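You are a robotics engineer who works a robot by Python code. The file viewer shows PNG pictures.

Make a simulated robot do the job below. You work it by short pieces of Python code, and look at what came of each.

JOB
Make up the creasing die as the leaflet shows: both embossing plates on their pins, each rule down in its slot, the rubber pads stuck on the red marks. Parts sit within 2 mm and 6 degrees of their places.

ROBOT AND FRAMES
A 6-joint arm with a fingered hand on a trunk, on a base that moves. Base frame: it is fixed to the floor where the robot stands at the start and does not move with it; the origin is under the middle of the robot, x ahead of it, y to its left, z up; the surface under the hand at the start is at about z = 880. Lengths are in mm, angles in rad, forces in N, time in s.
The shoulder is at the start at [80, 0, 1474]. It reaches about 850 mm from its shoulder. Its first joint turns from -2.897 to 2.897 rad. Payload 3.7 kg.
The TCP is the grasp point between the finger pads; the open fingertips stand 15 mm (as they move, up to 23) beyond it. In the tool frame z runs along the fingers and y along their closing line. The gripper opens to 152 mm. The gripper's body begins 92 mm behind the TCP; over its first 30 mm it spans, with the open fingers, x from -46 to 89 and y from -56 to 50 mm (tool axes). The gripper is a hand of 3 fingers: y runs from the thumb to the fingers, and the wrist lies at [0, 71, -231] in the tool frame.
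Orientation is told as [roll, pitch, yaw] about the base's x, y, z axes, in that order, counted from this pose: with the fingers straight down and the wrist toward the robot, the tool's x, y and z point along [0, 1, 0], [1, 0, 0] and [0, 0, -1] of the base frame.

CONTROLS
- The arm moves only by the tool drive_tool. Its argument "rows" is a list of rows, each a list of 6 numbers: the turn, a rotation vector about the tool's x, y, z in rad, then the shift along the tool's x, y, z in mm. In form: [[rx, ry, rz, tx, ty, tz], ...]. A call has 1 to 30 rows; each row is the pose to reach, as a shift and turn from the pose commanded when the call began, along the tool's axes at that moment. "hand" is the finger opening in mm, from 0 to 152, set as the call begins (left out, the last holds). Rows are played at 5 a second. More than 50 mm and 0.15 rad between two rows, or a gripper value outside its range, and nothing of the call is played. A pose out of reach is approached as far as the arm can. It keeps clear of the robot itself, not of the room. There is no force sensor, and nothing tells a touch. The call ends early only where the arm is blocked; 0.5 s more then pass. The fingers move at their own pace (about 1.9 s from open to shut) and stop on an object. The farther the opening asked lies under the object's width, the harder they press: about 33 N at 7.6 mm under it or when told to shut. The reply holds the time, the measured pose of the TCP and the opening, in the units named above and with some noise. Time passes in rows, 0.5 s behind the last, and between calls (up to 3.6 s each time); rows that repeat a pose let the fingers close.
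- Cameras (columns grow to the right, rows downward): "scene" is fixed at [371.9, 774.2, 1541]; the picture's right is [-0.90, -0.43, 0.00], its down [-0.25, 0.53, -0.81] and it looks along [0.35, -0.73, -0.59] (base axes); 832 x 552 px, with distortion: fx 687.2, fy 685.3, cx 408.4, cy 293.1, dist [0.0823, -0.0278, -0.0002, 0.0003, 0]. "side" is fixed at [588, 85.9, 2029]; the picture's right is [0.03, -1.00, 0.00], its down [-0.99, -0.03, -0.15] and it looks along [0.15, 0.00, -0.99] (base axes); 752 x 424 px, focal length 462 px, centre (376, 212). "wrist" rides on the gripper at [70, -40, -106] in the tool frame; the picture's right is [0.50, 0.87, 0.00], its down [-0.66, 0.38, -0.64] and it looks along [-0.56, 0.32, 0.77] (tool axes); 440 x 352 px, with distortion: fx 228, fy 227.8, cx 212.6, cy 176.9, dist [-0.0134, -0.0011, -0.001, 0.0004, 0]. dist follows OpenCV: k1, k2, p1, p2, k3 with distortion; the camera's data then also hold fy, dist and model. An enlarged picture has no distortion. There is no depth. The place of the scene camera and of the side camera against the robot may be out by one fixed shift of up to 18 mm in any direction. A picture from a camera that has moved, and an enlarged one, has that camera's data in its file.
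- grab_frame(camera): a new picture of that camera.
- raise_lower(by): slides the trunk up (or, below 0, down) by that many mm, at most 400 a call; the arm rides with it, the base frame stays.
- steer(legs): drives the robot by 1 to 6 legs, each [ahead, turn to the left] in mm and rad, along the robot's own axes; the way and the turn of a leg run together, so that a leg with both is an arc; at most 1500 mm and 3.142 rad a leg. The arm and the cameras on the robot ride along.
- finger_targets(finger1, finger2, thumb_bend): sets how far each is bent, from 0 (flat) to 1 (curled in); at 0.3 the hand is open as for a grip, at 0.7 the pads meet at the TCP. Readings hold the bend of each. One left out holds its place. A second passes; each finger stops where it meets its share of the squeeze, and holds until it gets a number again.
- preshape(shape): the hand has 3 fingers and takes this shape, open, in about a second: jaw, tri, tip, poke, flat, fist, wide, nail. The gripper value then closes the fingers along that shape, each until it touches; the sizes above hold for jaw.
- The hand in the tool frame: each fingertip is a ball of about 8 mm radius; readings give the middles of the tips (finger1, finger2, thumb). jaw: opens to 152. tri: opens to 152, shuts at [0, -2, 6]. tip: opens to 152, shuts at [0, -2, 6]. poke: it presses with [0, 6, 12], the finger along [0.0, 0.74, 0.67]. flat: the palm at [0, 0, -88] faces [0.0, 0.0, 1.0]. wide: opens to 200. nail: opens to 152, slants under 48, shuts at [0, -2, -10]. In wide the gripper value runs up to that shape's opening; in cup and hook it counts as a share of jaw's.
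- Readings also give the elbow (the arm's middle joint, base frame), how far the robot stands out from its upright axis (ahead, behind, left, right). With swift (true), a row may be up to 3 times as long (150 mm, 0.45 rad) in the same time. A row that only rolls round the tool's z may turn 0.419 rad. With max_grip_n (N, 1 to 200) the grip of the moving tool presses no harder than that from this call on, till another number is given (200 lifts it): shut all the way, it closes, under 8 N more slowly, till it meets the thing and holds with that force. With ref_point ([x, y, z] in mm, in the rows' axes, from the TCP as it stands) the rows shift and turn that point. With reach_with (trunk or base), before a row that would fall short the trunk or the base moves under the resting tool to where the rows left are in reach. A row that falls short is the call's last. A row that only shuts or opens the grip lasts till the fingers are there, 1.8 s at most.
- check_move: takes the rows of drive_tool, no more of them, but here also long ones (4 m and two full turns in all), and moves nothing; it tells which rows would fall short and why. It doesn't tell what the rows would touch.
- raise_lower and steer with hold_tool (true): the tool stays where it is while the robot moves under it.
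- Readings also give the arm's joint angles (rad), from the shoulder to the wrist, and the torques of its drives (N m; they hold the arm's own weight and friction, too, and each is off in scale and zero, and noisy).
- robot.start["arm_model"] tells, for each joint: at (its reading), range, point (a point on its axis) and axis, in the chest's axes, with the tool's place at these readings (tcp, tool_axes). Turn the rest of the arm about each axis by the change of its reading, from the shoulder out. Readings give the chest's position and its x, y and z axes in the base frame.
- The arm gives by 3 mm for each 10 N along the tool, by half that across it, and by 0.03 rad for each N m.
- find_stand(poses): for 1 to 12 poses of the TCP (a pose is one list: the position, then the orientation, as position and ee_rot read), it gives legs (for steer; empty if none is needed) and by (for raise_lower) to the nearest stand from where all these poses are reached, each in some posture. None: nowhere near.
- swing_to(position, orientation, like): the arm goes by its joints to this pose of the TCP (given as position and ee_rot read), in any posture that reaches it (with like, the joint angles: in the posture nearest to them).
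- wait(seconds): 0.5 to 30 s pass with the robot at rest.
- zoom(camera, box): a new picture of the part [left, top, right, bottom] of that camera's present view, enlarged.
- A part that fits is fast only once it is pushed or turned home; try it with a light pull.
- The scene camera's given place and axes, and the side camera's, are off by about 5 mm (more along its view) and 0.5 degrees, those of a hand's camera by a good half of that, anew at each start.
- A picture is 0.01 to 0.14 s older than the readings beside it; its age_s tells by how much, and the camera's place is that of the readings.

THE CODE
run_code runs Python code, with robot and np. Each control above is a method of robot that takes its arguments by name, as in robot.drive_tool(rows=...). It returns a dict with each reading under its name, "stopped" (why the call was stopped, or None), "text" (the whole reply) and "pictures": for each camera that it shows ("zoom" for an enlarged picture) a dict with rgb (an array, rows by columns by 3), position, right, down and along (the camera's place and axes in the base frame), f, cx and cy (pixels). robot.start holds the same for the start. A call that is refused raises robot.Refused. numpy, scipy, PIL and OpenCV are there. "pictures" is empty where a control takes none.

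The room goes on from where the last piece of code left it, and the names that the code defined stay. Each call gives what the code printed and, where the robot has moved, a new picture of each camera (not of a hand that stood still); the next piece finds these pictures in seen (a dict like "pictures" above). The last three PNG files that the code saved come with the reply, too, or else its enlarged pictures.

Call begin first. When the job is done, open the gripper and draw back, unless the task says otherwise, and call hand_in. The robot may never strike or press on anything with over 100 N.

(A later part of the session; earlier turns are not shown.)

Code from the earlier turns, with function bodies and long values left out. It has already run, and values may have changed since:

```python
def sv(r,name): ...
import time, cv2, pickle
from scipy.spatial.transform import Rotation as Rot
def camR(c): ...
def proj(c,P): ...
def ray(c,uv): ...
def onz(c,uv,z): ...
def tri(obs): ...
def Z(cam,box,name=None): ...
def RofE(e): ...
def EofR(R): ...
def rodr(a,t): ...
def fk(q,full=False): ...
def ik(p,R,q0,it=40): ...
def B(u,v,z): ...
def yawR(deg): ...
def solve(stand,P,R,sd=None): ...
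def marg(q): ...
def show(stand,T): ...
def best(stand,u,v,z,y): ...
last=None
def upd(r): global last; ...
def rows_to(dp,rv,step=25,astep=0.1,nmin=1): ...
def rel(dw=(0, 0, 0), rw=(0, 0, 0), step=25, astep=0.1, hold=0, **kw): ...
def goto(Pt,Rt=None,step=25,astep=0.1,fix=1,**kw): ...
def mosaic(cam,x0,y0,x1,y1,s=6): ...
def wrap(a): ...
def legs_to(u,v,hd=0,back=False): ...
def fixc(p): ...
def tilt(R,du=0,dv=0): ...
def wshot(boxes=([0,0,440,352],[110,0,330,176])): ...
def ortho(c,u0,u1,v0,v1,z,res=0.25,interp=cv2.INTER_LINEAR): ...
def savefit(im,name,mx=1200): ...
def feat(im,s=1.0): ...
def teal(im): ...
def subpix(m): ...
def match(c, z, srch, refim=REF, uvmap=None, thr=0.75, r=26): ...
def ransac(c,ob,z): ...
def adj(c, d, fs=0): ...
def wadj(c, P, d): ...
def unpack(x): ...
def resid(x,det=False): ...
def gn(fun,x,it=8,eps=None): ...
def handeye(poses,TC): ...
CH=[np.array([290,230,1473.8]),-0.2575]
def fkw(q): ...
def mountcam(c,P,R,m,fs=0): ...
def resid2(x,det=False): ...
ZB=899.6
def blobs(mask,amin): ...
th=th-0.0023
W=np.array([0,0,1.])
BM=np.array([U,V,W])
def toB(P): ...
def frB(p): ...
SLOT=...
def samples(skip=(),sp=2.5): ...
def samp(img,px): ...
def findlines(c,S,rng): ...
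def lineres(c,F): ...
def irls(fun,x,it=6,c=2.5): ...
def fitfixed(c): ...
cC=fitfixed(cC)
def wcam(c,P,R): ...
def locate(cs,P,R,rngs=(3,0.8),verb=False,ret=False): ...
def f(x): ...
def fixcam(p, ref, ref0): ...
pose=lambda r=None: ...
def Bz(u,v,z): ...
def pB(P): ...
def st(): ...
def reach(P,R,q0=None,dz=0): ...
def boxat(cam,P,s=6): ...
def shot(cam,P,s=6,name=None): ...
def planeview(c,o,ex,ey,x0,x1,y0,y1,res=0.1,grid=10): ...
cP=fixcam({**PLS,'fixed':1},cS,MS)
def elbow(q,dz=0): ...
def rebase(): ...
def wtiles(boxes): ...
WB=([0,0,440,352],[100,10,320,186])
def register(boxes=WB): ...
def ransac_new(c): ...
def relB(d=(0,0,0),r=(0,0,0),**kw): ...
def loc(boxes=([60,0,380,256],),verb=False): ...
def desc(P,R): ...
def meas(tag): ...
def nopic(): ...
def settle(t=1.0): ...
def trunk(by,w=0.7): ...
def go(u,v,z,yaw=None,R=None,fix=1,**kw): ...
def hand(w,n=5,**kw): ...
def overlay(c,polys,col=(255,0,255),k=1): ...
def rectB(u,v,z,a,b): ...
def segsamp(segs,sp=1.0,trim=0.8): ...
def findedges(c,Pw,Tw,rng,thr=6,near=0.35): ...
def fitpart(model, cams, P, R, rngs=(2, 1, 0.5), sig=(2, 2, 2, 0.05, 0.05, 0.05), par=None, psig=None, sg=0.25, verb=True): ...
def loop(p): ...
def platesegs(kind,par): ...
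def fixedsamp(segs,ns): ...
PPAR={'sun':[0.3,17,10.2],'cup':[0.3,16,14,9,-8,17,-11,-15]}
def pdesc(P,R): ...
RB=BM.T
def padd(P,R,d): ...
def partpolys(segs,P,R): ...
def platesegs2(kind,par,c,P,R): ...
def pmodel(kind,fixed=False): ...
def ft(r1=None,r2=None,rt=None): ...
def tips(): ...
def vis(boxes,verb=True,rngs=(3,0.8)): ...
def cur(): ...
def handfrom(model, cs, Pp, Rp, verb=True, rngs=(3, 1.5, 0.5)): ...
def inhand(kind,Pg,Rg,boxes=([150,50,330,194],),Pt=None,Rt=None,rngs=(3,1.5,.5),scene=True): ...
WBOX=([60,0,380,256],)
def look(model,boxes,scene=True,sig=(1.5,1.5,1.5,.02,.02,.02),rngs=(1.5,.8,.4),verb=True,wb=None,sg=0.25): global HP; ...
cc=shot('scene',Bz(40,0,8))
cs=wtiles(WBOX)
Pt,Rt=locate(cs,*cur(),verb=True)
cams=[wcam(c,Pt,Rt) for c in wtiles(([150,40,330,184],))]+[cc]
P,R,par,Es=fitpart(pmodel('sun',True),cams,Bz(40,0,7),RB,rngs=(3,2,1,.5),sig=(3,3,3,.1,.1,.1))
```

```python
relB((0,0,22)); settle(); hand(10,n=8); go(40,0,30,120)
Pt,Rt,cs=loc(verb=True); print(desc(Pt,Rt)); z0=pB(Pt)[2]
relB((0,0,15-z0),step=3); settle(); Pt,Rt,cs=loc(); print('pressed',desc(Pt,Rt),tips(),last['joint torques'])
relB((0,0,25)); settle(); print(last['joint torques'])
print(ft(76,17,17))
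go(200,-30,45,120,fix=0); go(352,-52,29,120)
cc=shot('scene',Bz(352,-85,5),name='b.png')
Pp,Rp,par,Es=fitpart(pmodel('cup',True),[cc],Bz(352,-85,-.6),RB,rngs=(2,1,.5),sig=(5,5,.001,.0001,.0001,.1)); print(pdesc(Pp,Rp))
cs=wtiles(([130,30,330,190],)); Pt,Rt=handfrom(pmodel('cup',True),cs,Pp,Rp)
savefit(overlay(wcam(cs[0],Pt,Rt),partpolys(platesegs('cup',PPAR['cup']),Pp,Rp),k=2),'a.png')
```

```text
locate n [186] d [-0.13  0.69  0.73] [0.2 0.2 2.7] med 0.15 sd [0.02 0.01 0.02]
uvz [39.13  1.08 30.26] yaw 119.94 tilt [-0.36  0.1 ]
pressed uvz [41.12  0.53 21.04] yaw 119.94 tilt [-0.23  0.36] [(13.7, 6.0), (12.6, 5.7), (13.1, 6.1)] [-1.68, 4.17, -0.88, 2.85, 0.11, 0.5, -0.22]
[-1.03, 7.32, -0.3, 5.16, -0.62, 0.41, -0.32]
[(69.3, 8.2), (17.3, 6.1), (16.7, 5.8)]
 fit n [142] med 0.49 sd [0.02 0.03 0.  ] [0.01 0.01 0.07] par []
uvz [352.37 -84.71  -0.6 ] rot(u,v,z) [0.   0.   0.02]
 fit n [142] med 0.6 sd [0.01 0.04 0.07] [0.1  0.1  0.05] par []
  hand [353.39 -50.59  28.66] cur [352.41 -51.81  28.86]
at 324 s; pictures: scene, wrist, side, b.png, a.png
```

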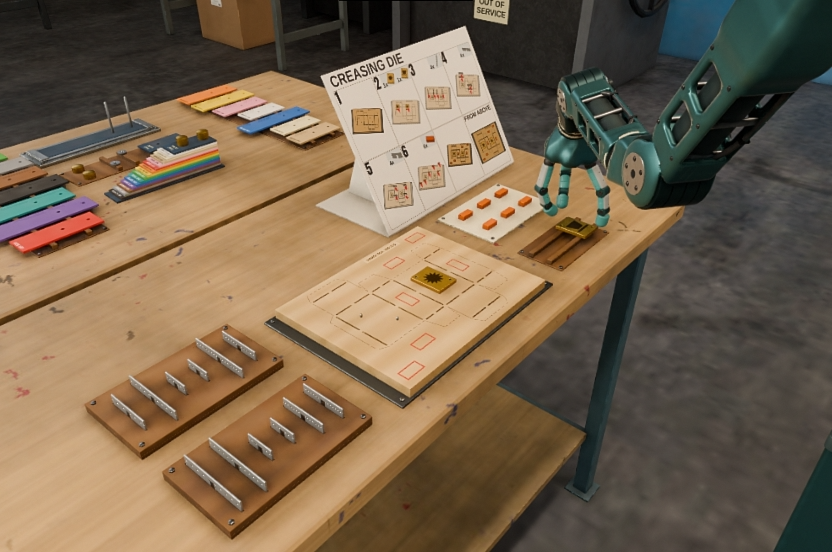

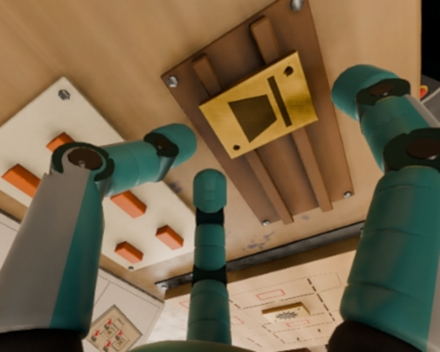

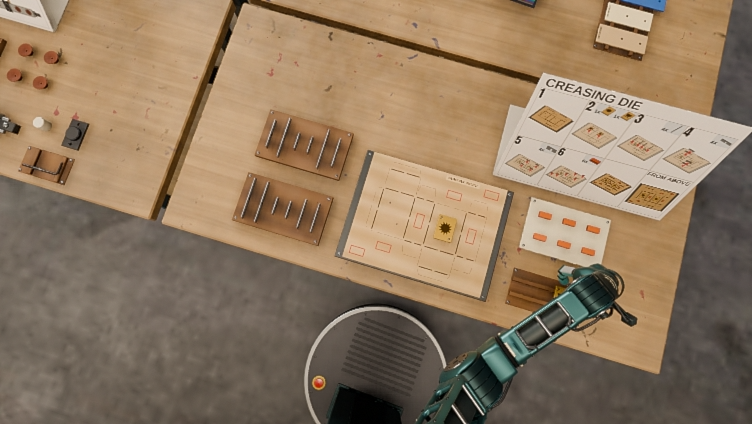

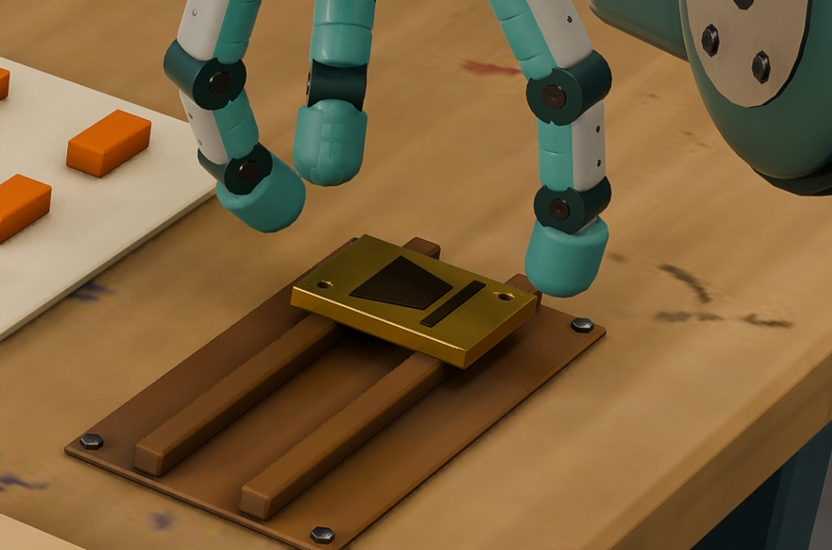

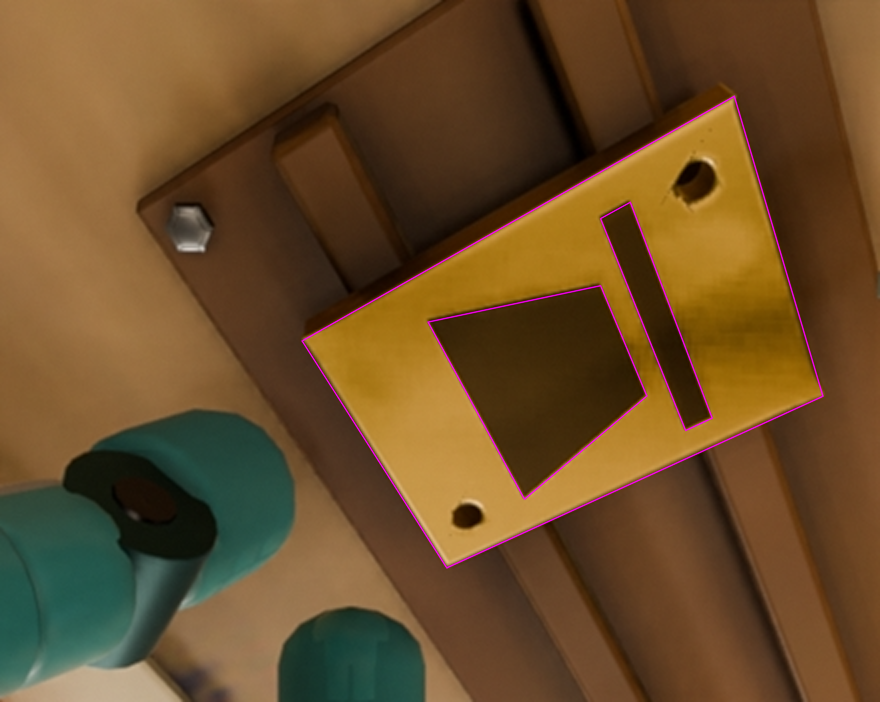

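```python
p0=PPAR['cup'].copy(); p0[-2:]=PPAR['sun'][-2:]
P,R,par,Es=fitpart(pmodel('cup'),[cP,cC],Bz(352,-85,-.6),RB,rngs=(1,.5),par=p0,psig=np.array([1]*8+[.001,.001]),sig=(.001,.001,.001,.0001,.0001,.0001)); PPAR['cup']=par
Pp,Rp=Bz(352,-85,-.6),RB
print(tips()); relB((-1.3,-2.3,0)); settle(); cs=wtiles(([130,30,330,190],)); Pt,Rt=handfrom(pmodel('cup',True),cs,Pp,Rp)
assert tips()[0][0]>74 and -54.5<pB(Pt)[1]<-51
trunk(3.7-pB(Pt)[2]); cs=wtiles(([150,50,330,194],)); Pt,Rt=handfrom(pmodel('cup',True),cs,Pp,Rp)
relB((0,-55.7-pB(Pt)[1],0),step=2); settle(); cs=wtiles(([150,50,330,194],)); Pt,Rt=handfrom(pmodel('cup',True),cs,Pp,Rp)
print(ft(r1=66)); print(ft(r1=60))
P,R,cams=inhand('cup',Pp,Rp,scene=False)
trunk(10); P,R,cams=inhand('cup',P+10*W,R,scene=False)
savefit(overlay(cams[0],partpolys(platesegs('cup',PPAR['cup']),P,R),k=2),'a.png'); shot('scene',P,name='b.png');
```

```text
fit n [142, 142] med 0.27 sd [0. 0. 0.] [0.01 0.01 0.01] par [  0.72  15.99  13.97   9.03  -7.94  17.03 -11.04 -14.95   0.21   0.06]
[(75.9, 6.0), (17.3, 6.1), (16.7, 5.8)]
 fit n [142] med 0.48 sd [0.02 0.04 0.07] [0.09 0.14 0.06] par []
  hand [352.33 -53.99  30.28] cur [351.88 -54.63  30.45]
 fit n [136] med 0.45 sd [0.02 0.04 0.06] [0.07 0.11 0.05] par []
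  hand [352.35 -54.17   3.73] cur [351.96 -54.61   3.67]
 fit n [135] med 0.49 sd [0.02 0.04 0.06] [0.07 0.11 0.05] par []
  hand [352.24 -55.64   3.73] cur [351.5  -56.17   3.3 ]
[(68.1, 5.5), (17.3, 6.1), (16.7, 5.8)]
[(62.7, 6.2), (18.3, 6.0), (18.9, 6.1)]
 fit n [130] med 0.4 sd [0.02 0.04 0.07] [0.09 0.12 0.06] par []
 part uvz [351.81 -83.23  -0.87] rot(u,v,z) [ 0.74 -0.06  0.02] in tool [22.91 13.74  3.89]
 fit n [130] med 0.39 sd [0.02 0.04 0.07] [0.09 0.12 0.06] par []
 part uvz [351.5  -83.15   8.88] rot(u,v,z) [ 0.62 -0.62 -0.03] in tool [22.85 13.8   4.09]
at 333 s; pictures: scene, wrist, side, a.png, b.png
```

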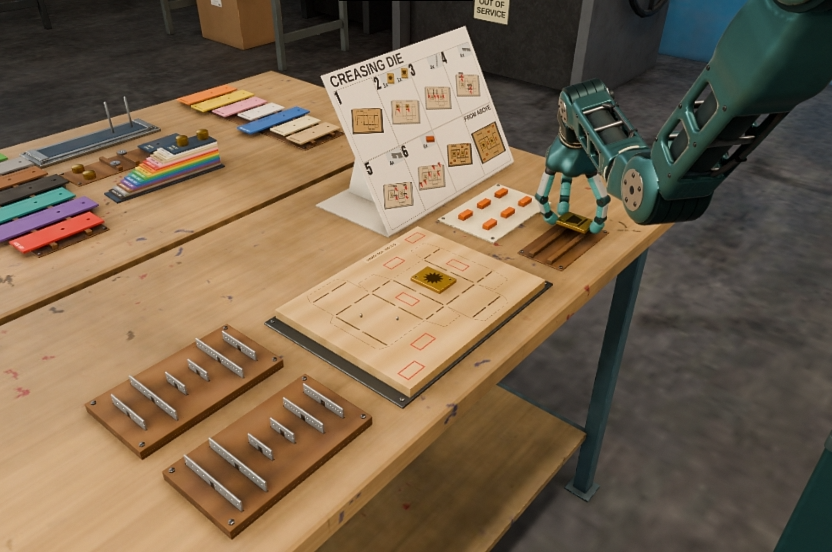

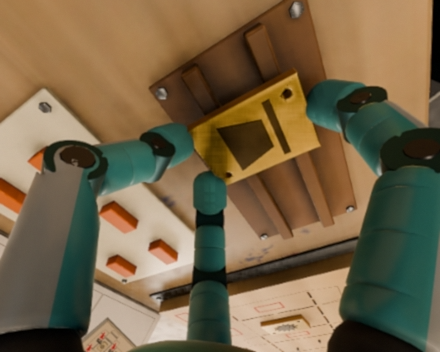

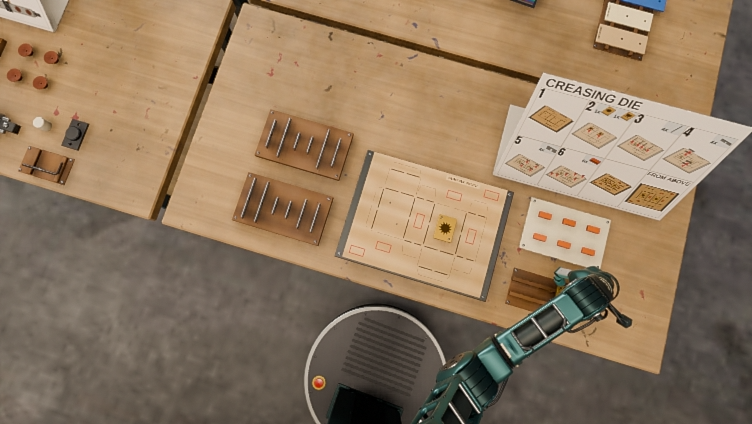

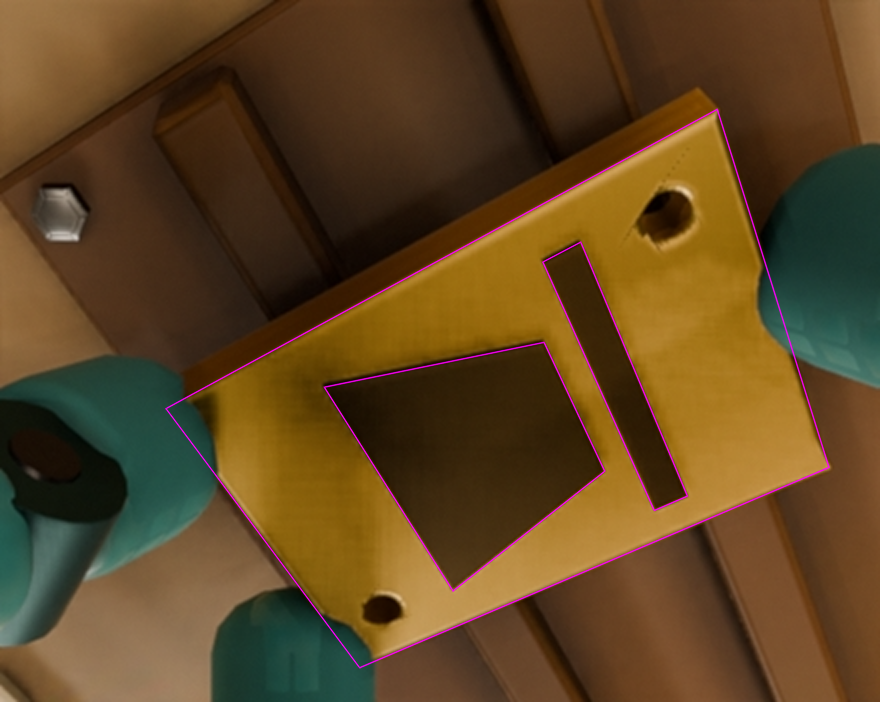

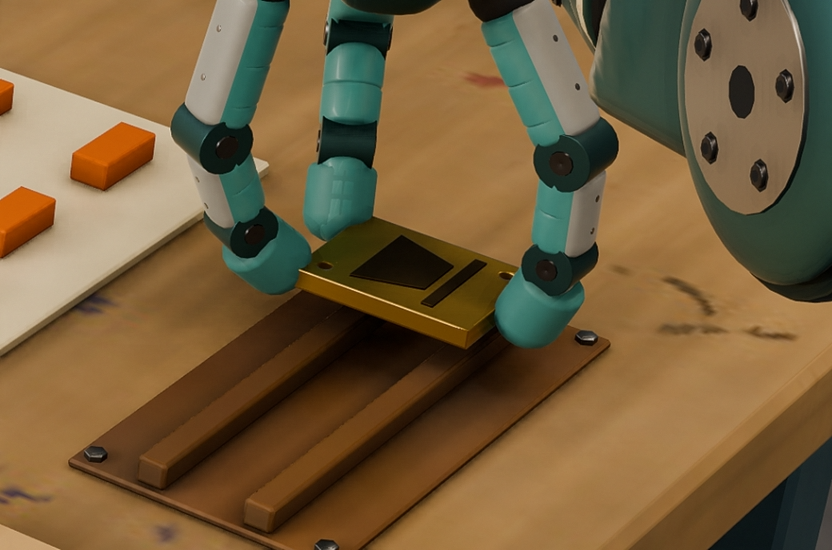

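```python
Pt,Rt=cur(); HP=(Rt.T@(P-Pt),Rt.T@R)
trunk(32); go(150,-10,50,120,fix=0,step=15); go(-89.5,26.5,45,120,step=15,fix=0); go(-89.5,26.5,25,120,step=10)
PB=([150,50,330,194],)
Pt,Rt,P,R,cams=look(pmodel('cup',True),PB)
for i in range(4):
    e=np.array([-90,0.4])-pB(P)[:2]
    if np.abs(e).max()<0.45: break
    relB((*e,0)); settle(); Pt,Rt,P,R,cams=look(pmodel('cup',True),PB)
trunk(17.5-pB(Pt)[2]); Pt,Rt,P,R,cams=look(pmodel('cup',True),PB)
savefit(overlay(cams[1],partpolys(platesegs('cup',PPAR['cup']),P,R)),'b.png')
```

```text
locate n [184] d [ 0.04  0.64 -0.46] [-1.3  0.3  0.9] med 0.19 sd [0.02 0.01 0.02]
 fit n [131, 116] med 0.5 sd [0.01 0.01 0.01] [0.05 0.05 0.04] par []
 hand uvz [-89.3   27.83  24.28] yaw 119.82 tilt [ 0.14 -0.02]
 part uvz [-89.66   1.15  20.53] rot(u,v,z) [ 0.11 -1.15 -0.26] in tool [22.96 13.59  3.75]
locate n [183] d [ 0.07  0.6  -0.47] [-1.3  0.4  0.9] med 0.2 sd [0.02 0.01 0.02]
 fit n [131, 116] med 0.5 sd [0.01 0.01 0.01] [0.05 0.05 0.04] par []
 hand uvz [-89.27  27.79  24.28] yaw 119.82 tilt [ 0.13 -0.02]
 part uvz [-89.64   1.11  20.54] rot(u,v,z) [ 0.09 -1.1  -0.26] in tool [22.96 13.6   3.75]
locate n [181] d [-0.34  0.35 -0.33] [-2.4 -0.1  1.9] med 0.17 sd [0.02 0.01 0.02]
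 fit n [131, 116] med 0.49 sd [0.01 0.01 0.01] [0.05 0.05 0.04] par []
 hand uvz [-89.46  26.69  25.06] yaw 119.82 tilt [ 0.13 -0.01]
 part uvz [-89.83   0.01  21.32] rot(u,v,z) [ 0.11 -1.1  -0.25] in tool [22.96 13.59  3.74]
locate n [183] d [-0.09 -0.2   0.25] [-1.9 -0.2  0.8] med 0.19 sd [0.02 0.01 0.02]
 fit n [131, 116] med 0.43 sd [0.01 0.01 0.01] [0.05 0.05 0.04] par []
 hand uvz [-89.58  26.91  17.67] yaw 119.81 tilt [ 0.13 -0.02]
 part uvz [-89.91   0.25  13.93] rot(u,v,z) [ 0.06 -1.22 -0.25] in tool [22.96 13.55  3.74]
at 349 s; pictures: scene, wrist, side, b.png
```

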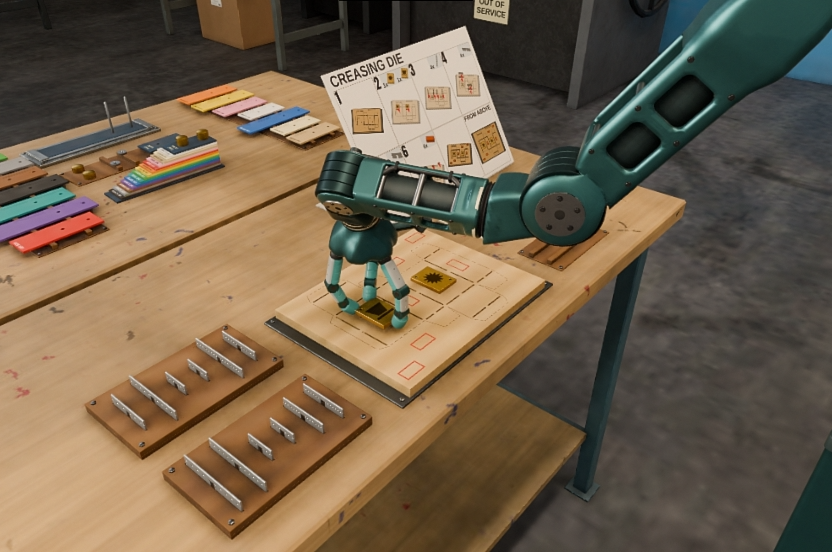

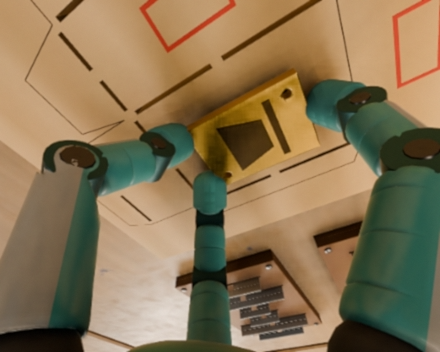

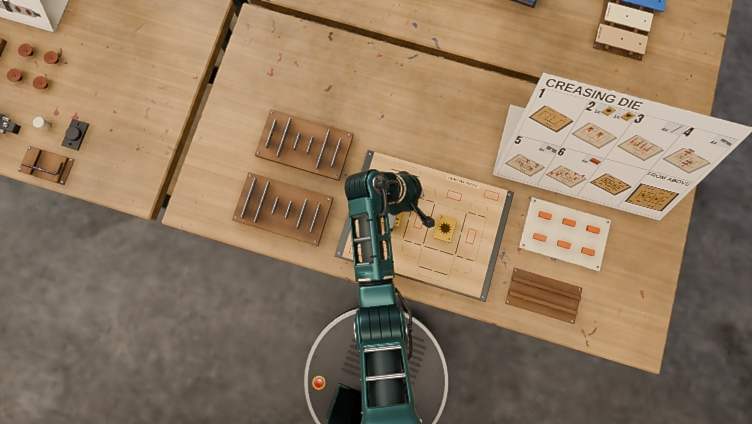

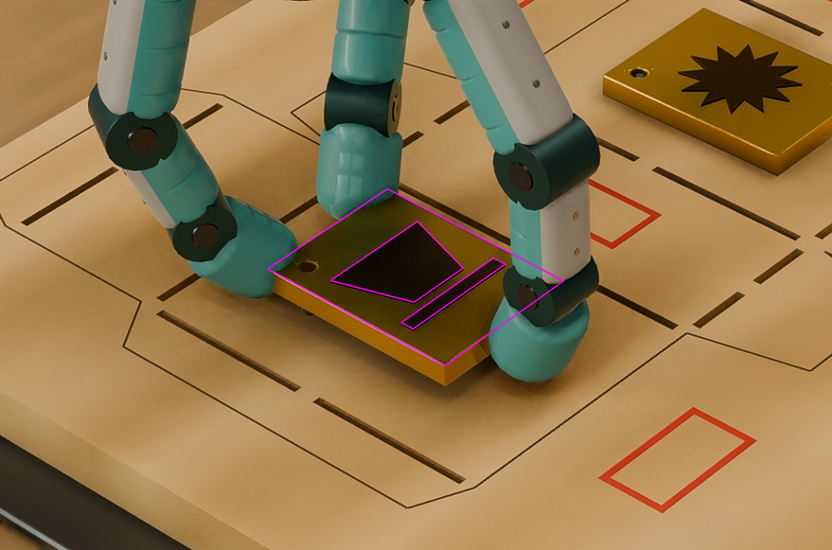

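```python
trunk(-2); Pt,Rt,P,R,cams=look(pmodel('cup',True),PB)
print(ft(r1=66,r2=20,rt=20)); shot('scene',Bz(-90,0,8),name='a.png')
print(ft(r1=74,r2=26,rt=26)); cc=shot('scene',Bz(-90,0,8))
cs=wtiles(WBOX); Pt,Rt=locate(cs,*cur(),verb=True); cams=[wcam(c,Pt,Rt) for c in wtiles(([150,40,330,184],))]+[cc]
P,R,par,Es=fitpart(pmodel('cup',True),cams,Bz(-90,0,7),RB,rngs=(3,2,1,.5),sig=(3,3,3,.1,.1,.1)); print(pdesc(P,R))
savefit(overlay(cams[0],partpolys(platesegs('cup',PPAR['cup']),P,R),k=2),'b.png'); savefit(overlay(cams[1],partpolys(platesegs('cup',PPAR['cup']),P,R)),'c.png')
```

```text
locate n [183] d [-0.08  0.45  0.33] [-0.9 -0.2  1.6] med 0.19 sd [0.01 0.01 0.02]
 fit n [129, 116] med 0.35 sd [0.01 0.01 0.01] [0.05 0.05 0.04] par []
 hand uvz [-89.58  26.08  15.57] yaw 119.82 tilt [ 0.13 -0.01]
 part uvz [-89.91  -0.58  11.8 ] rot(u,v,z) [ 0.06 -1.28 -0.23] in tool [22.96 13.55  3.78]
[(66.2, 6.3), (21.8, 6.5), (22.4, 6.3)]
[(73.8, 5.7), (27.9, 5.8), (27.2, 7.1)]
locate n [178] d [ 0.27 -0.31  0.89] [-2.8 -0.6  1.6] med 0.18 sd [0.02 0.01 0.02]
 fit n [142, 135] med 0.41 sd [0.01 0.01 0.01] [0.05 0.04 0.04] par []
uvz [-90.    -0.12   6.53] rot(u,v,z) [ 0.1  -0.15  0.1 ]
at 354 s; pictures: scene, wrist, side, a.png, b.png, c.png
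```

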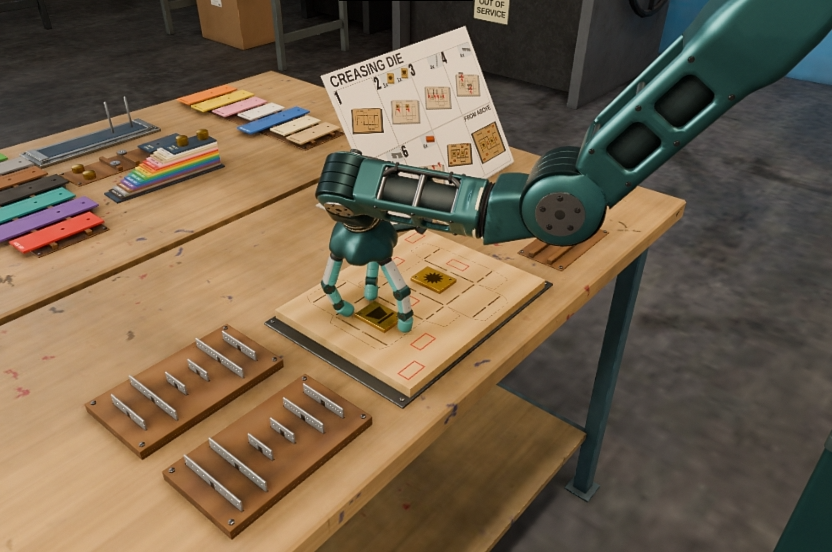

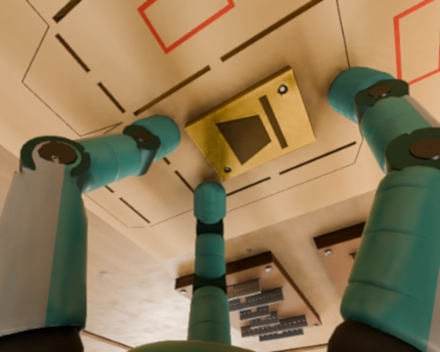

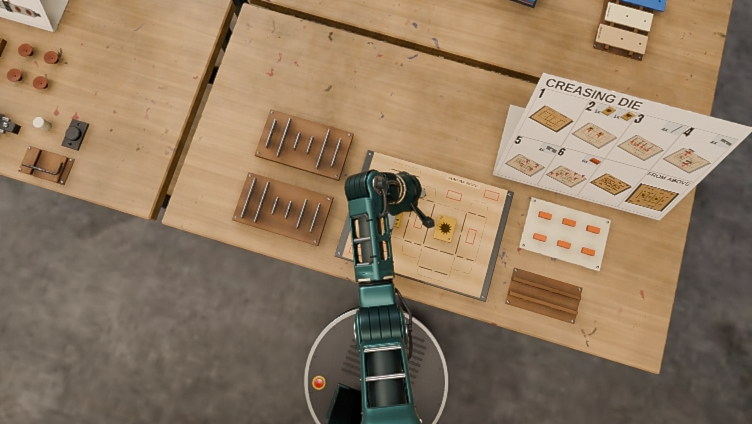

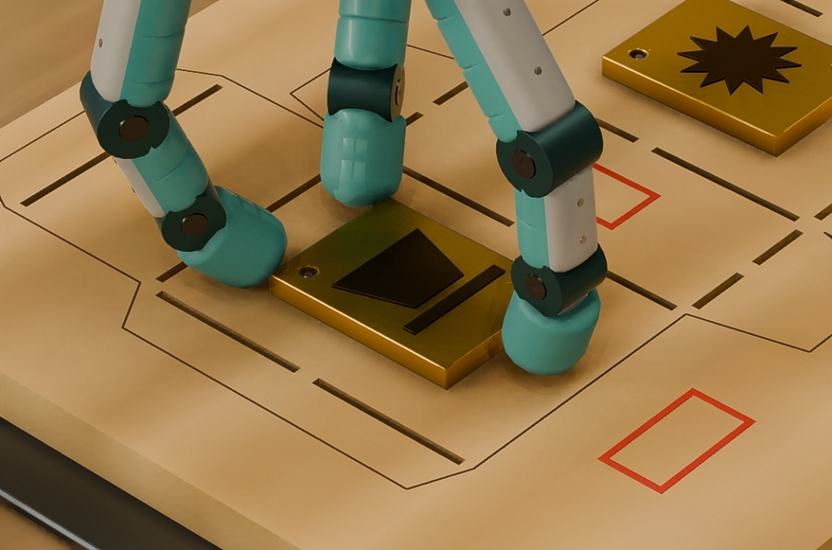

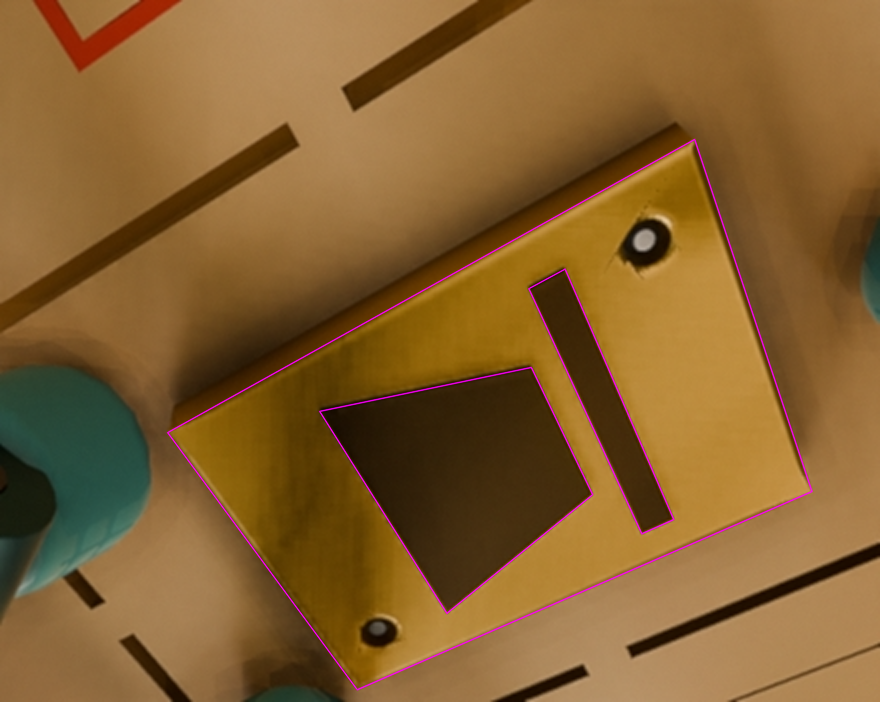

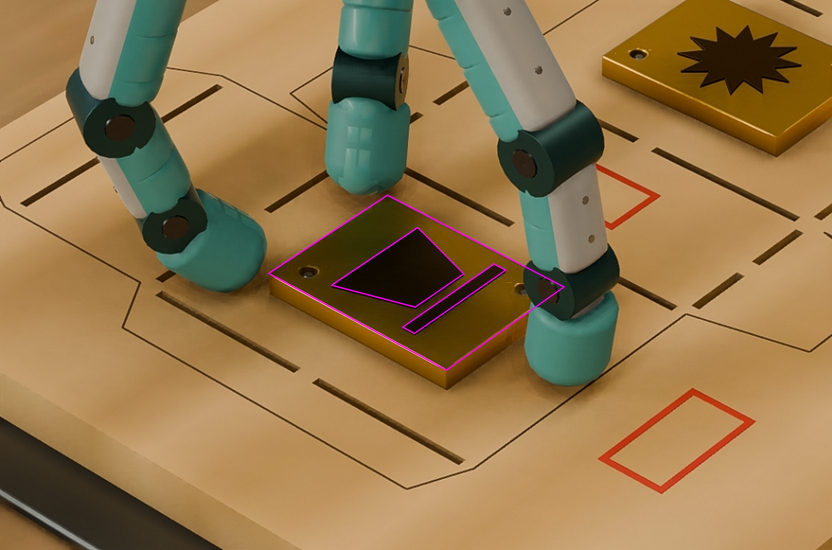

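```python
relB((0,0,22)); settle(); hand(10,n=10); go(-90,0,30,120)
Pt,Rt,cs=loc(verb=True); z0=pB(Pt)[2]
relB((0,0,15-z0),step=3); settle(); Pt,Rt,cs=loc(); print('pressed',desc(Pt,Rt),tips(),last['joint torques'])
relB((0,0,40)); settle(); st(); print(last['trunk travel left (down, up)'])
RULE={}
for i,(a,b) in enumerate(zip((102,102,42,42,72,72),(72,102,42,42,102,72))):
    RULE['N%d'%(i+1)]=(-438+34*i,-65,a); RULE['F%d'%(i+1)]=(-438+34*i,105,b)
def bestz(su,sv,u,v,y,zs):
    out=[]
    for cz in (1300,1340,1380,1420,1460):
        out.append(round(min(best((su,sv,0,cz),u,v,ZB+z,y) for z in zs),2))
    return out
for su,sv in ((-200,-490),(-230,-490)):
    print('stand',su,sv)
    for n in ('F1','F2','F6','N1','N6'): print('  ',n,bestz(su,sv,*RULE[n][:2],-90,(10,55)))
    for n,(u,v,ax,L) in SLOT.items(): print('  ',n,bestz(su,sv,u,v,90 if ax=='v' else 180,(15,55)), bestz(su,sv,u,v,-90,(15,55)) if ax=='v' else '')
nopic()
```

```text
locate n [184] d [ 0.02  0.77 -0.11] [ 0.7 -0.2  1.5] med 0.16 sd [0.02 0.01 0.02]
pressed uvz [-89.24   1.25  20.81] yaw 119.77 tilt [0.08 0.35] [(13.0, 6.1), (12.3, 6.1), (12.4, 5.8)] [-0.76, 3.73, -0.64, 2.03, 0.16, 0.44, -0.18]
t 365.7 uvz [-89.52  -0.04  52.46] yaw 119.73 tilt [0.13 0.07] w 10.1 q [-0.483, 0.405, 0.0, 1.4, -0.702, -1.686, -1.798] tips [[12.6, 6.4, 5.9], [-11.8, 7.0, 7.2], [0.5, -14.4, 5.9]]
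[-814.0, 26.0]
stand -200 -490
   F1 [np.float64(0.31), np.float64(0.4), np.float64(0.51), -1, -1]
   F2 [np.float64(0.25), np.float64(0.34), np.float64(0.44), np.float64(0.49), -1]
   F6 [np.float64(0.05), np.float64(0.13), np.float64(0.23), np.float64(0.33), np.float64(0.31)]
   N1 [np.float64(0.03), np.float64(0.14), np.float64(0.24), np.float64(0.36), np.float64(0.47)]
   N6 [-1, -1, -1, np.float64(0.06), np.float64(0.17)]
   L1 [-1, -1, np.float64(0.03), np.float64(0.13), np.float64(0.23)] [-1, -1, -1, -1, np.float64(0.06)]
   L2 [-1, np.float64(0.06), np.float64(0.15), np.float64(0.26), np.float64(0.36)] [-1, -1, -1, -1, np.float64(0.01)]
   L3 [np.float64(0.05), np.float64(0.14), np.float64(0.24), np.float64(0.34), np.float64(0.45)] [-1, -1, -1, -1, np.float64(0.02)]
   L4 [np.float64(0.18), np.float64(0.28), np.float64(0.38), np.float64(0.49), np.float64(0.61)] [-1, -1, -1, np.float64(0.0), -1]
   M1 [np.float64(0.05), np.float64(0.07), np.float64(0.09), np.float64(0.11), np.float64(0.14)] 
   M2 [np.float64(0.05), np.float64(0.07), np.float64(0.1), np.float64(0.12), np.float64(0.15)] 
   M3 [np.float64(0.16), np.float64(0.28), np.float64(0.41), np.float64(0.48), np.float64(0.54)] 
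   M4 [np.float64(0.07), np.float64(0.2), np.float64(0.33), np.float64(0.46), np.float64(0.59)] 
   S1 [np.float64(0.16), np.float64(0.2), np.float64(0.23), np.float64(0.27), np.float64(0.31)] 
   S2 [np.float64(0.13), np.float64(0.24), np.float64(0.29), np.float64(0.34), np.float64(0.39)] 
   S3 [np.float64(0.4), np.float64(0.45), np.float64(0.5), np.float64(0.56), np.float64(0.63)] 
   S4 [np.float64(0.21), np.float64(0.32), np.float64(0.43), np.float64(0.55), np.float64(0.67)] 
stand -230 -490
   F1 [np.float64(0.25), np.float64(0.34), np.float64(0.45), np.float64(0.46), -1]
   F2 [np.float64(0.2), np.float64(0.28), np.float64(0.38), np.float64(0.5), -1]
   F6 [np.float64(0.02), np.float64(0.1), np.float64(0.19), np.float64(0.3), np.float64(0.22)]
   N1 [-1, np.float64(0.09), np.float64(0.19), np.float64(0.3), np.float64(0.42)]
   N6 [-1, -1, -1, np.float64(0.01), np.float64(0.11)]
   L1 [-1, -1, np.float64(0.08), np.float64(0.18), np.float64(0.28)] [-1, -1, -1, -1, np.float64(0.03)]
   L2 [np.float64(0.01), np.float64(0.11), np.float64(0.2), np.float64(0.31), np.float64(0.42)] [-1, -1, -1, -1, np.float64(0.01)]
   L3 [np.float64(0.1), np.float64(0.19), np.float64(0.29), np.float64(0.39), np.float64(0.51)] [-1, -1, -1, -1, np.float64(0.05)]
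   L4 [np.float64(0.24), np.float64(0.34), np.float64(0.44), np.float64(0.55), np.float64(0.67)] [-1, -1, -1, -1, -1]
   M1 [np.float64(0.1), np.float64(0.12), np.float64(0.15), np.float64(0.18), np.float64(0.21)] 
   M2 [np.float64(0.1), np.float64(0.13), np.float64(0.16), np.float64(0.19), np.float64(0.22)] 
   M3 [np.float64(0.18), np.float64(0.29), np.float64(0.41), np.float64(0.54), np.float64(0.6)] 
   M4 [np.float64(0.09), np.float64(0.21), np.float64(0.33), np.float64(0.45), np.float64(0.58)] 
   S1 [np.float64(0.22), np.float64(0.25), np.float64(0.29), np.float64(0.33), np.float64(0.38)] 
   S2 [np.float64(0.14), np.float64(0.27), np.float64(0.35), np.float64(0.41), np.float64(0.46)] 
   S3 [np.float64(0.47), np.float64(0.51), np.float64(0.57), np.float64(0.64), np.float64(0.34)] 
   S4 [np.float64(0.24), np.float64(0.34), np.float64(0.45), np.float64(0.57), np.float64(0.69)]
at 366 s; pictures: scene, wrist, side, n.png
```

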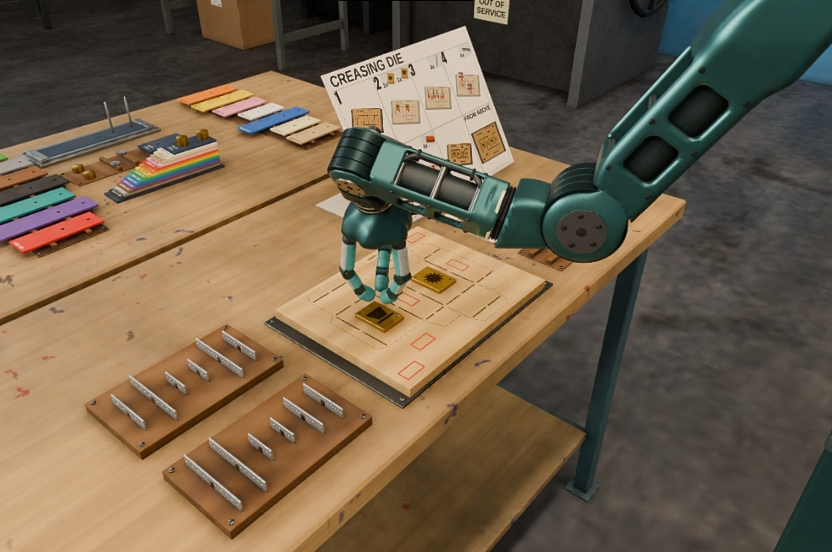

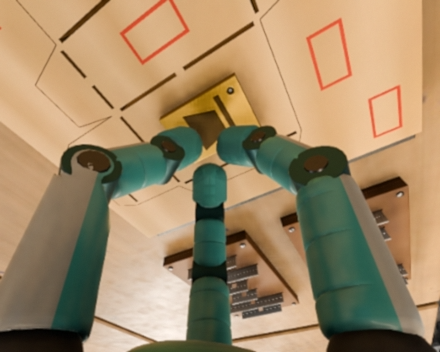

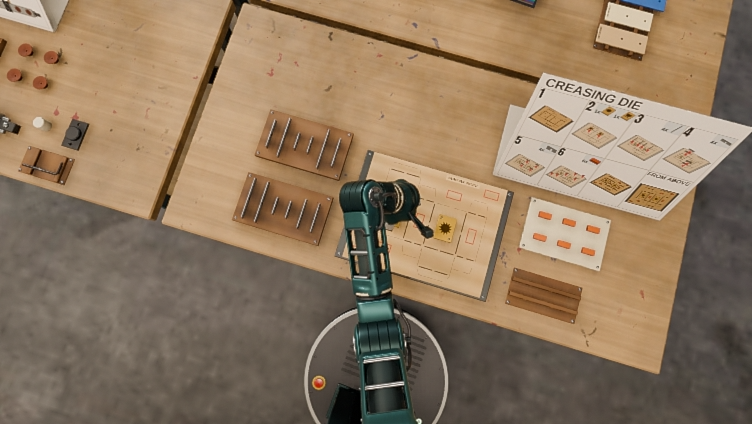

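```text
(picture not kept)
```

```python
trunk(15); go(-30,-50,130,120,fix=0,hand=16)
L=legs_to(-200,-495,back=True); print(L)
upd(robot.steer(legs=L)); settle(); rebase(); print(last['robot x, y, heading'],toB(CH[0]),np.degrees(CH[1]-th)); st()
go(-20,-10,50,120); 
def register(boxes=WB):
    P0,R0_=cur(); cs=wtiles(boxes); P,R=P0,R0_
    ob=ransac_new(wcam(cs[0],P,R))
    if ob is not None: P,R=ob(P,R)
    P,R=locate(cs,P,R,verb=True)
    rv=Rot.from_matrix(R@R0_.T).as_rotvec(); print('reg',np.round((P-P0)@BM.T,2),np.round(rv@BM.T*1000,1))
    CH[1]+=rv[2]; CH[0][:2]+=(P-fkw(last['joint angles'])[0])[:2]
register(); st(); nopic()
```

```text
[[0, -1.5530129353333535], [-216.52556691804295, 0], [0, 1.623149535290187]]
[301.7, 286.0, -0.202] [-193.0861 -500.3109 1466.9   ] 3.3296977165701778
t 379.7 uvz [-298.18  -52.67  127.89] yaw 127.16 tilt [-0.04  0.15] w 15.0 q [-0.391, 0.26, 0.0, 1.885, -0.724, -1.883, -2.094] tips [[13.7, 8.5, 5.2], [-13.8, 7.4, 5.9], [0.2, -15.5, 6.5]]
coarse [-0.6 -0.8  0. ]
locate n [164, 118] d [ 0.11  0.31 -0.01] [-2.3  1.2  2.8] med 0.21 sd [0.02 0.02 0.02]
reg [-0.47 -0.54 -0.01] [-2.3  1.2  2.8]
t 384.6 uvz [-19.37 -10.24  51.96] yaw 119.96 tilt [ 0.18 -0.26] w 15.1 q [0.358, 0.295, 0.0, 1.531, -0.475, -1.309, -2.391] tips [[13.7, 8.5, 5.2], [-13.8, 7.4, 5.9], [0.2, -15.5, 6.5]]
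at 385 s; pictures: scene, wrist, side, n.png
```

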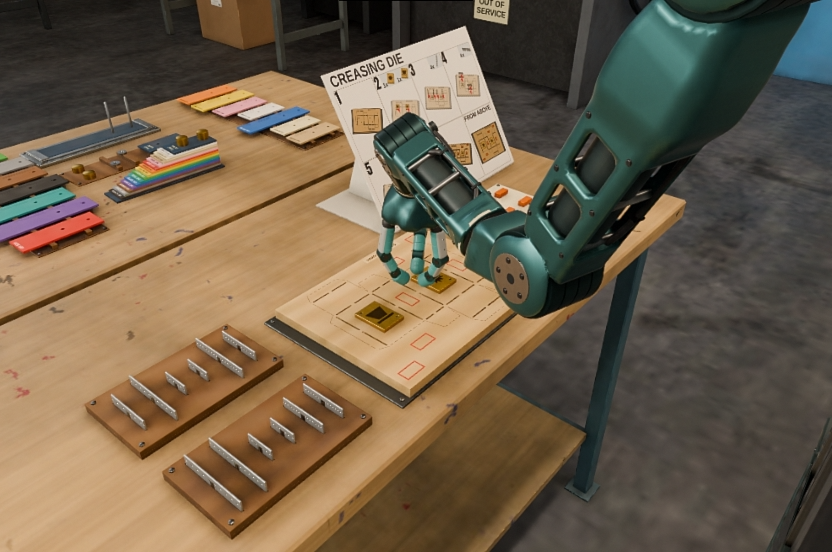

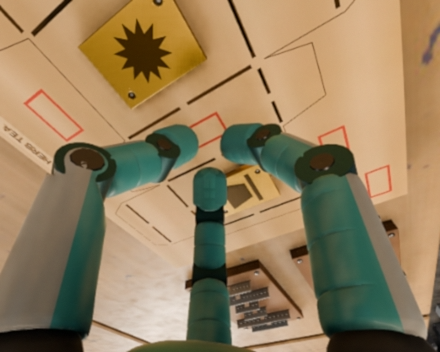

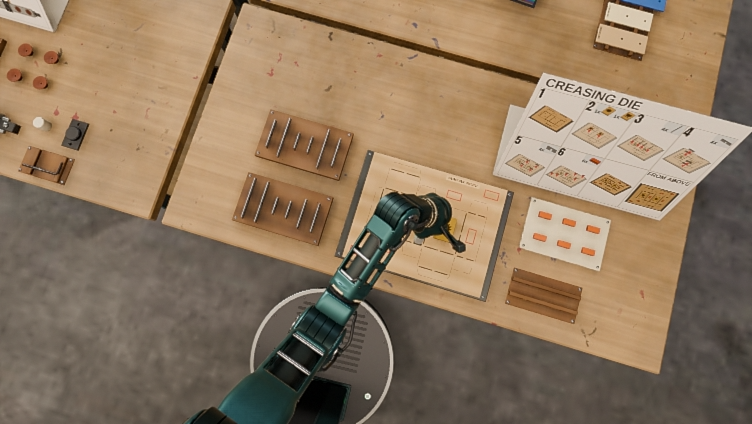

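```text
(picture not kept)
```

```python
QS={90:np.array([0.2,0.4,0,1.4,-0.7,-1.6,-1.9]),-90:np.array([-0.3,0.5,0,1.3,0.7,-1.6,1.9]),180:np.array([0.4,0.4,0,1.5,0.3,-1.4,2.7]),-180:np.array([-0.4,0.4,0,1.5,-0.3,-1.4,-2.7])}
def plan(Pt,Rt,qseed,n=40,lift=0):
    P0,R0_=cur(); q0=np.array(last['joint angles']); q1,ok,m=reach(Pt,Rt,qseed); assert ok,('goal',q1)
    path=[]; q=q0; mm=9
    for s_ in np.linspace(0,1,n+1)[1:]:
        R=fkw(q0+(q1-q0)*s_)[1] if s_<1 else Rt; P=P0+(Pt-P0)*s_+W*lift*np.sin(np.pi*s_)
        q,ok,m=reach(P,R,q); assert ok,('path',s_,q); mm=min(mm,m); path.append((P,R))
    print('plan: margin',mm,'max tilt',round(max(np.degrees(np.arccos(-R[2,2])) for P,R in path),1),'end',np.round(q,2))
    return (P0,R0_),path
def play(pl,**kw):
    (Pc,Rc),path=pl
    for i in range(0,len(path),25):
        ch=path[i:i+25]; rows=[[float(x) for x in np.r_[Rot.from_matrix(Rc.T@R).as_rotvec(),Rc.T@(P-Pc)]] for P,R in ch]
        r=upd(robot.drive_tool(rows=rows,**kw)); 
        if r.get('stopped'): raise Exception('stopped')
        Pc,Rc=ch[-1]
    settle(0.8)
def via(u,v,z,yaw,seed,lift=0,do=True):
    q1,ok,m=reach(Bz(u,v,z),yawR(yaw),QS[seed]); dq=np.abs(q1-np.array(last['joint angles'])).max()
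    n=int(max(dq/0.085,np.linalg.norm(Bz(u,v,z)-cur()[0])/22,2))+1
    pl=plan(Bz(u,v,z),yawR(yaw),QS[seed],n,lift)
    if do: play(pl)
    return pl
go(-100,-20,70,90,fix=0)
pl=via(-350,-30,70,-90,-90,lift=20,do=False); print(len(pl[1]))
print(max(np.linalg.norm(Rot.from_matrix(a[1].T@b[1]).as_rotvec()) for a,b in zip(pl[1],pl[1][1:]))); nopic()
```

```text
plan: margin 0.17 max tilt 49.1 end [-0.15  0.32  0.    1.56  0.69 -1.68  1.93]
45
0.08186421572130317
at 387 s; pictures: scene, wrist, side, n.png
```

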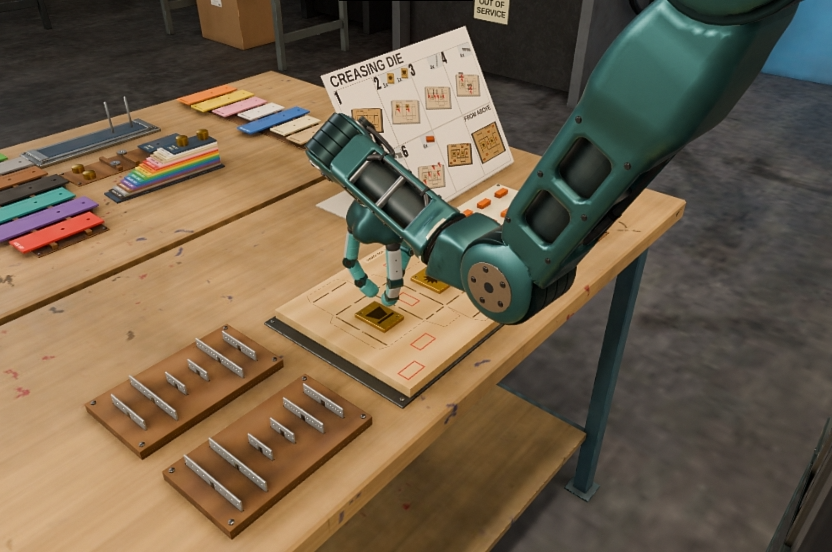

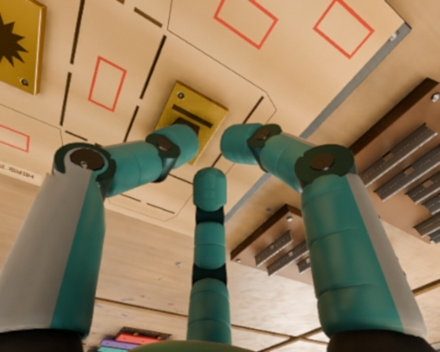

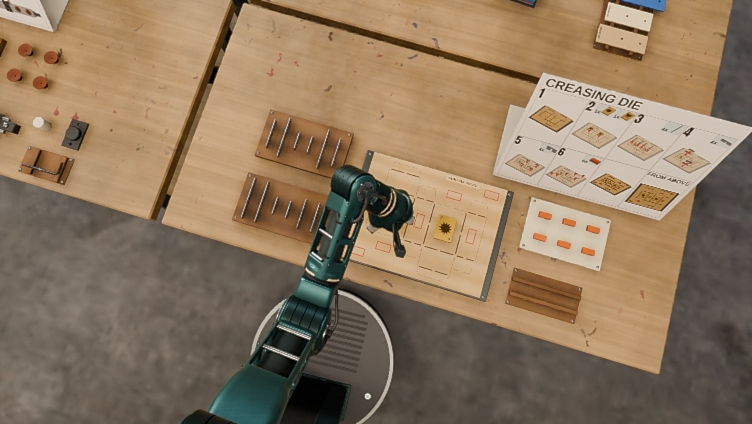

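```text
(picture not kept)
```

```python
q=np.array(last['joint angles'])
for i,(P,R) in enumerate(pl[1]):
    q,ok,m=reach(P,R,q)
    if i%8==0: print(np.round(q,2),np.round(elbow(q)))
(Pc,Rc),path=pl
print(robot.check_move(rows=[[float(x) for x in np.r_[Rot.from_matrix(Rc.T@R).as_rotvec(),Rc.T@(P-Pc)]] for P,R in path[1::2]])['text'])
play(pl); st()
go(-435,-65,40,-90); st()
cs=wtiles(([100,20,320,196],[150,120,260,208])); savefit(cv2.resize(cs[0]['rgb'],None,fx=2,fy=2,interpolation=cv2.INTER_CUBIC),'a.png')
shot('scene',Bz(-438,-65,10),name='b.png');
```

```text
[ 0.13  0.3   0.    1.61 -0.68 -1.78 -1.77] [-187. -289.  251.]
[ 0.15  0.1   0.    1.9  -0.43 -1.83 -1.19] [-191. -352.  231.]
[ 0.07 -0.03  0.    2.02 -0.18 -1.83 -0.47] [-197. -398.  225.]
[-0.09 -0.05  0.    2.03  0.06 -1.81  0.32] [-200. -404.  225.]
[-0.19  0.05  0.    1.95  0.3  -1.78  1.06] [-210. -371.  228.]
[-0.18  0.22  0.    1.74  0.55 -1.73  1.68] [-223. -316.  242.]
every row is in reach
fingertips at the last pose, as now bent (base frame): [[811.0, 299.0, 965.0], [784.0, 305.0, 963.0], [802.0, 326.0, 963.0]]
t 397.7 uvz [-349.3   -29.5    67.69] yaw -90.07 tilt [0.31 0.01] w 15.1 q [-0.147, 0.319, 0.0, 1.555, 0.679, -1.674, 1.923] tips [[13.7, 8.5, 5.2], [-13.8, 7.4, 5.9], [0.2, -15.5, 6.5]]
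t 401.1 uvz [-435.34  -64.74   39.99] yaw -90.03 tilt [-0.22  0.13] w 15.1 q [-0.377, 0.286, 0.0, 1.496, 0.628, -1.461, 2.042] tips [[13.7, 8.5, 5.2], [-13.8, 7.4, 5.9], [0.2, -15.5, 6.5]]
at 401 s; pictures: scene, wrist, side, a.png, b.png
```

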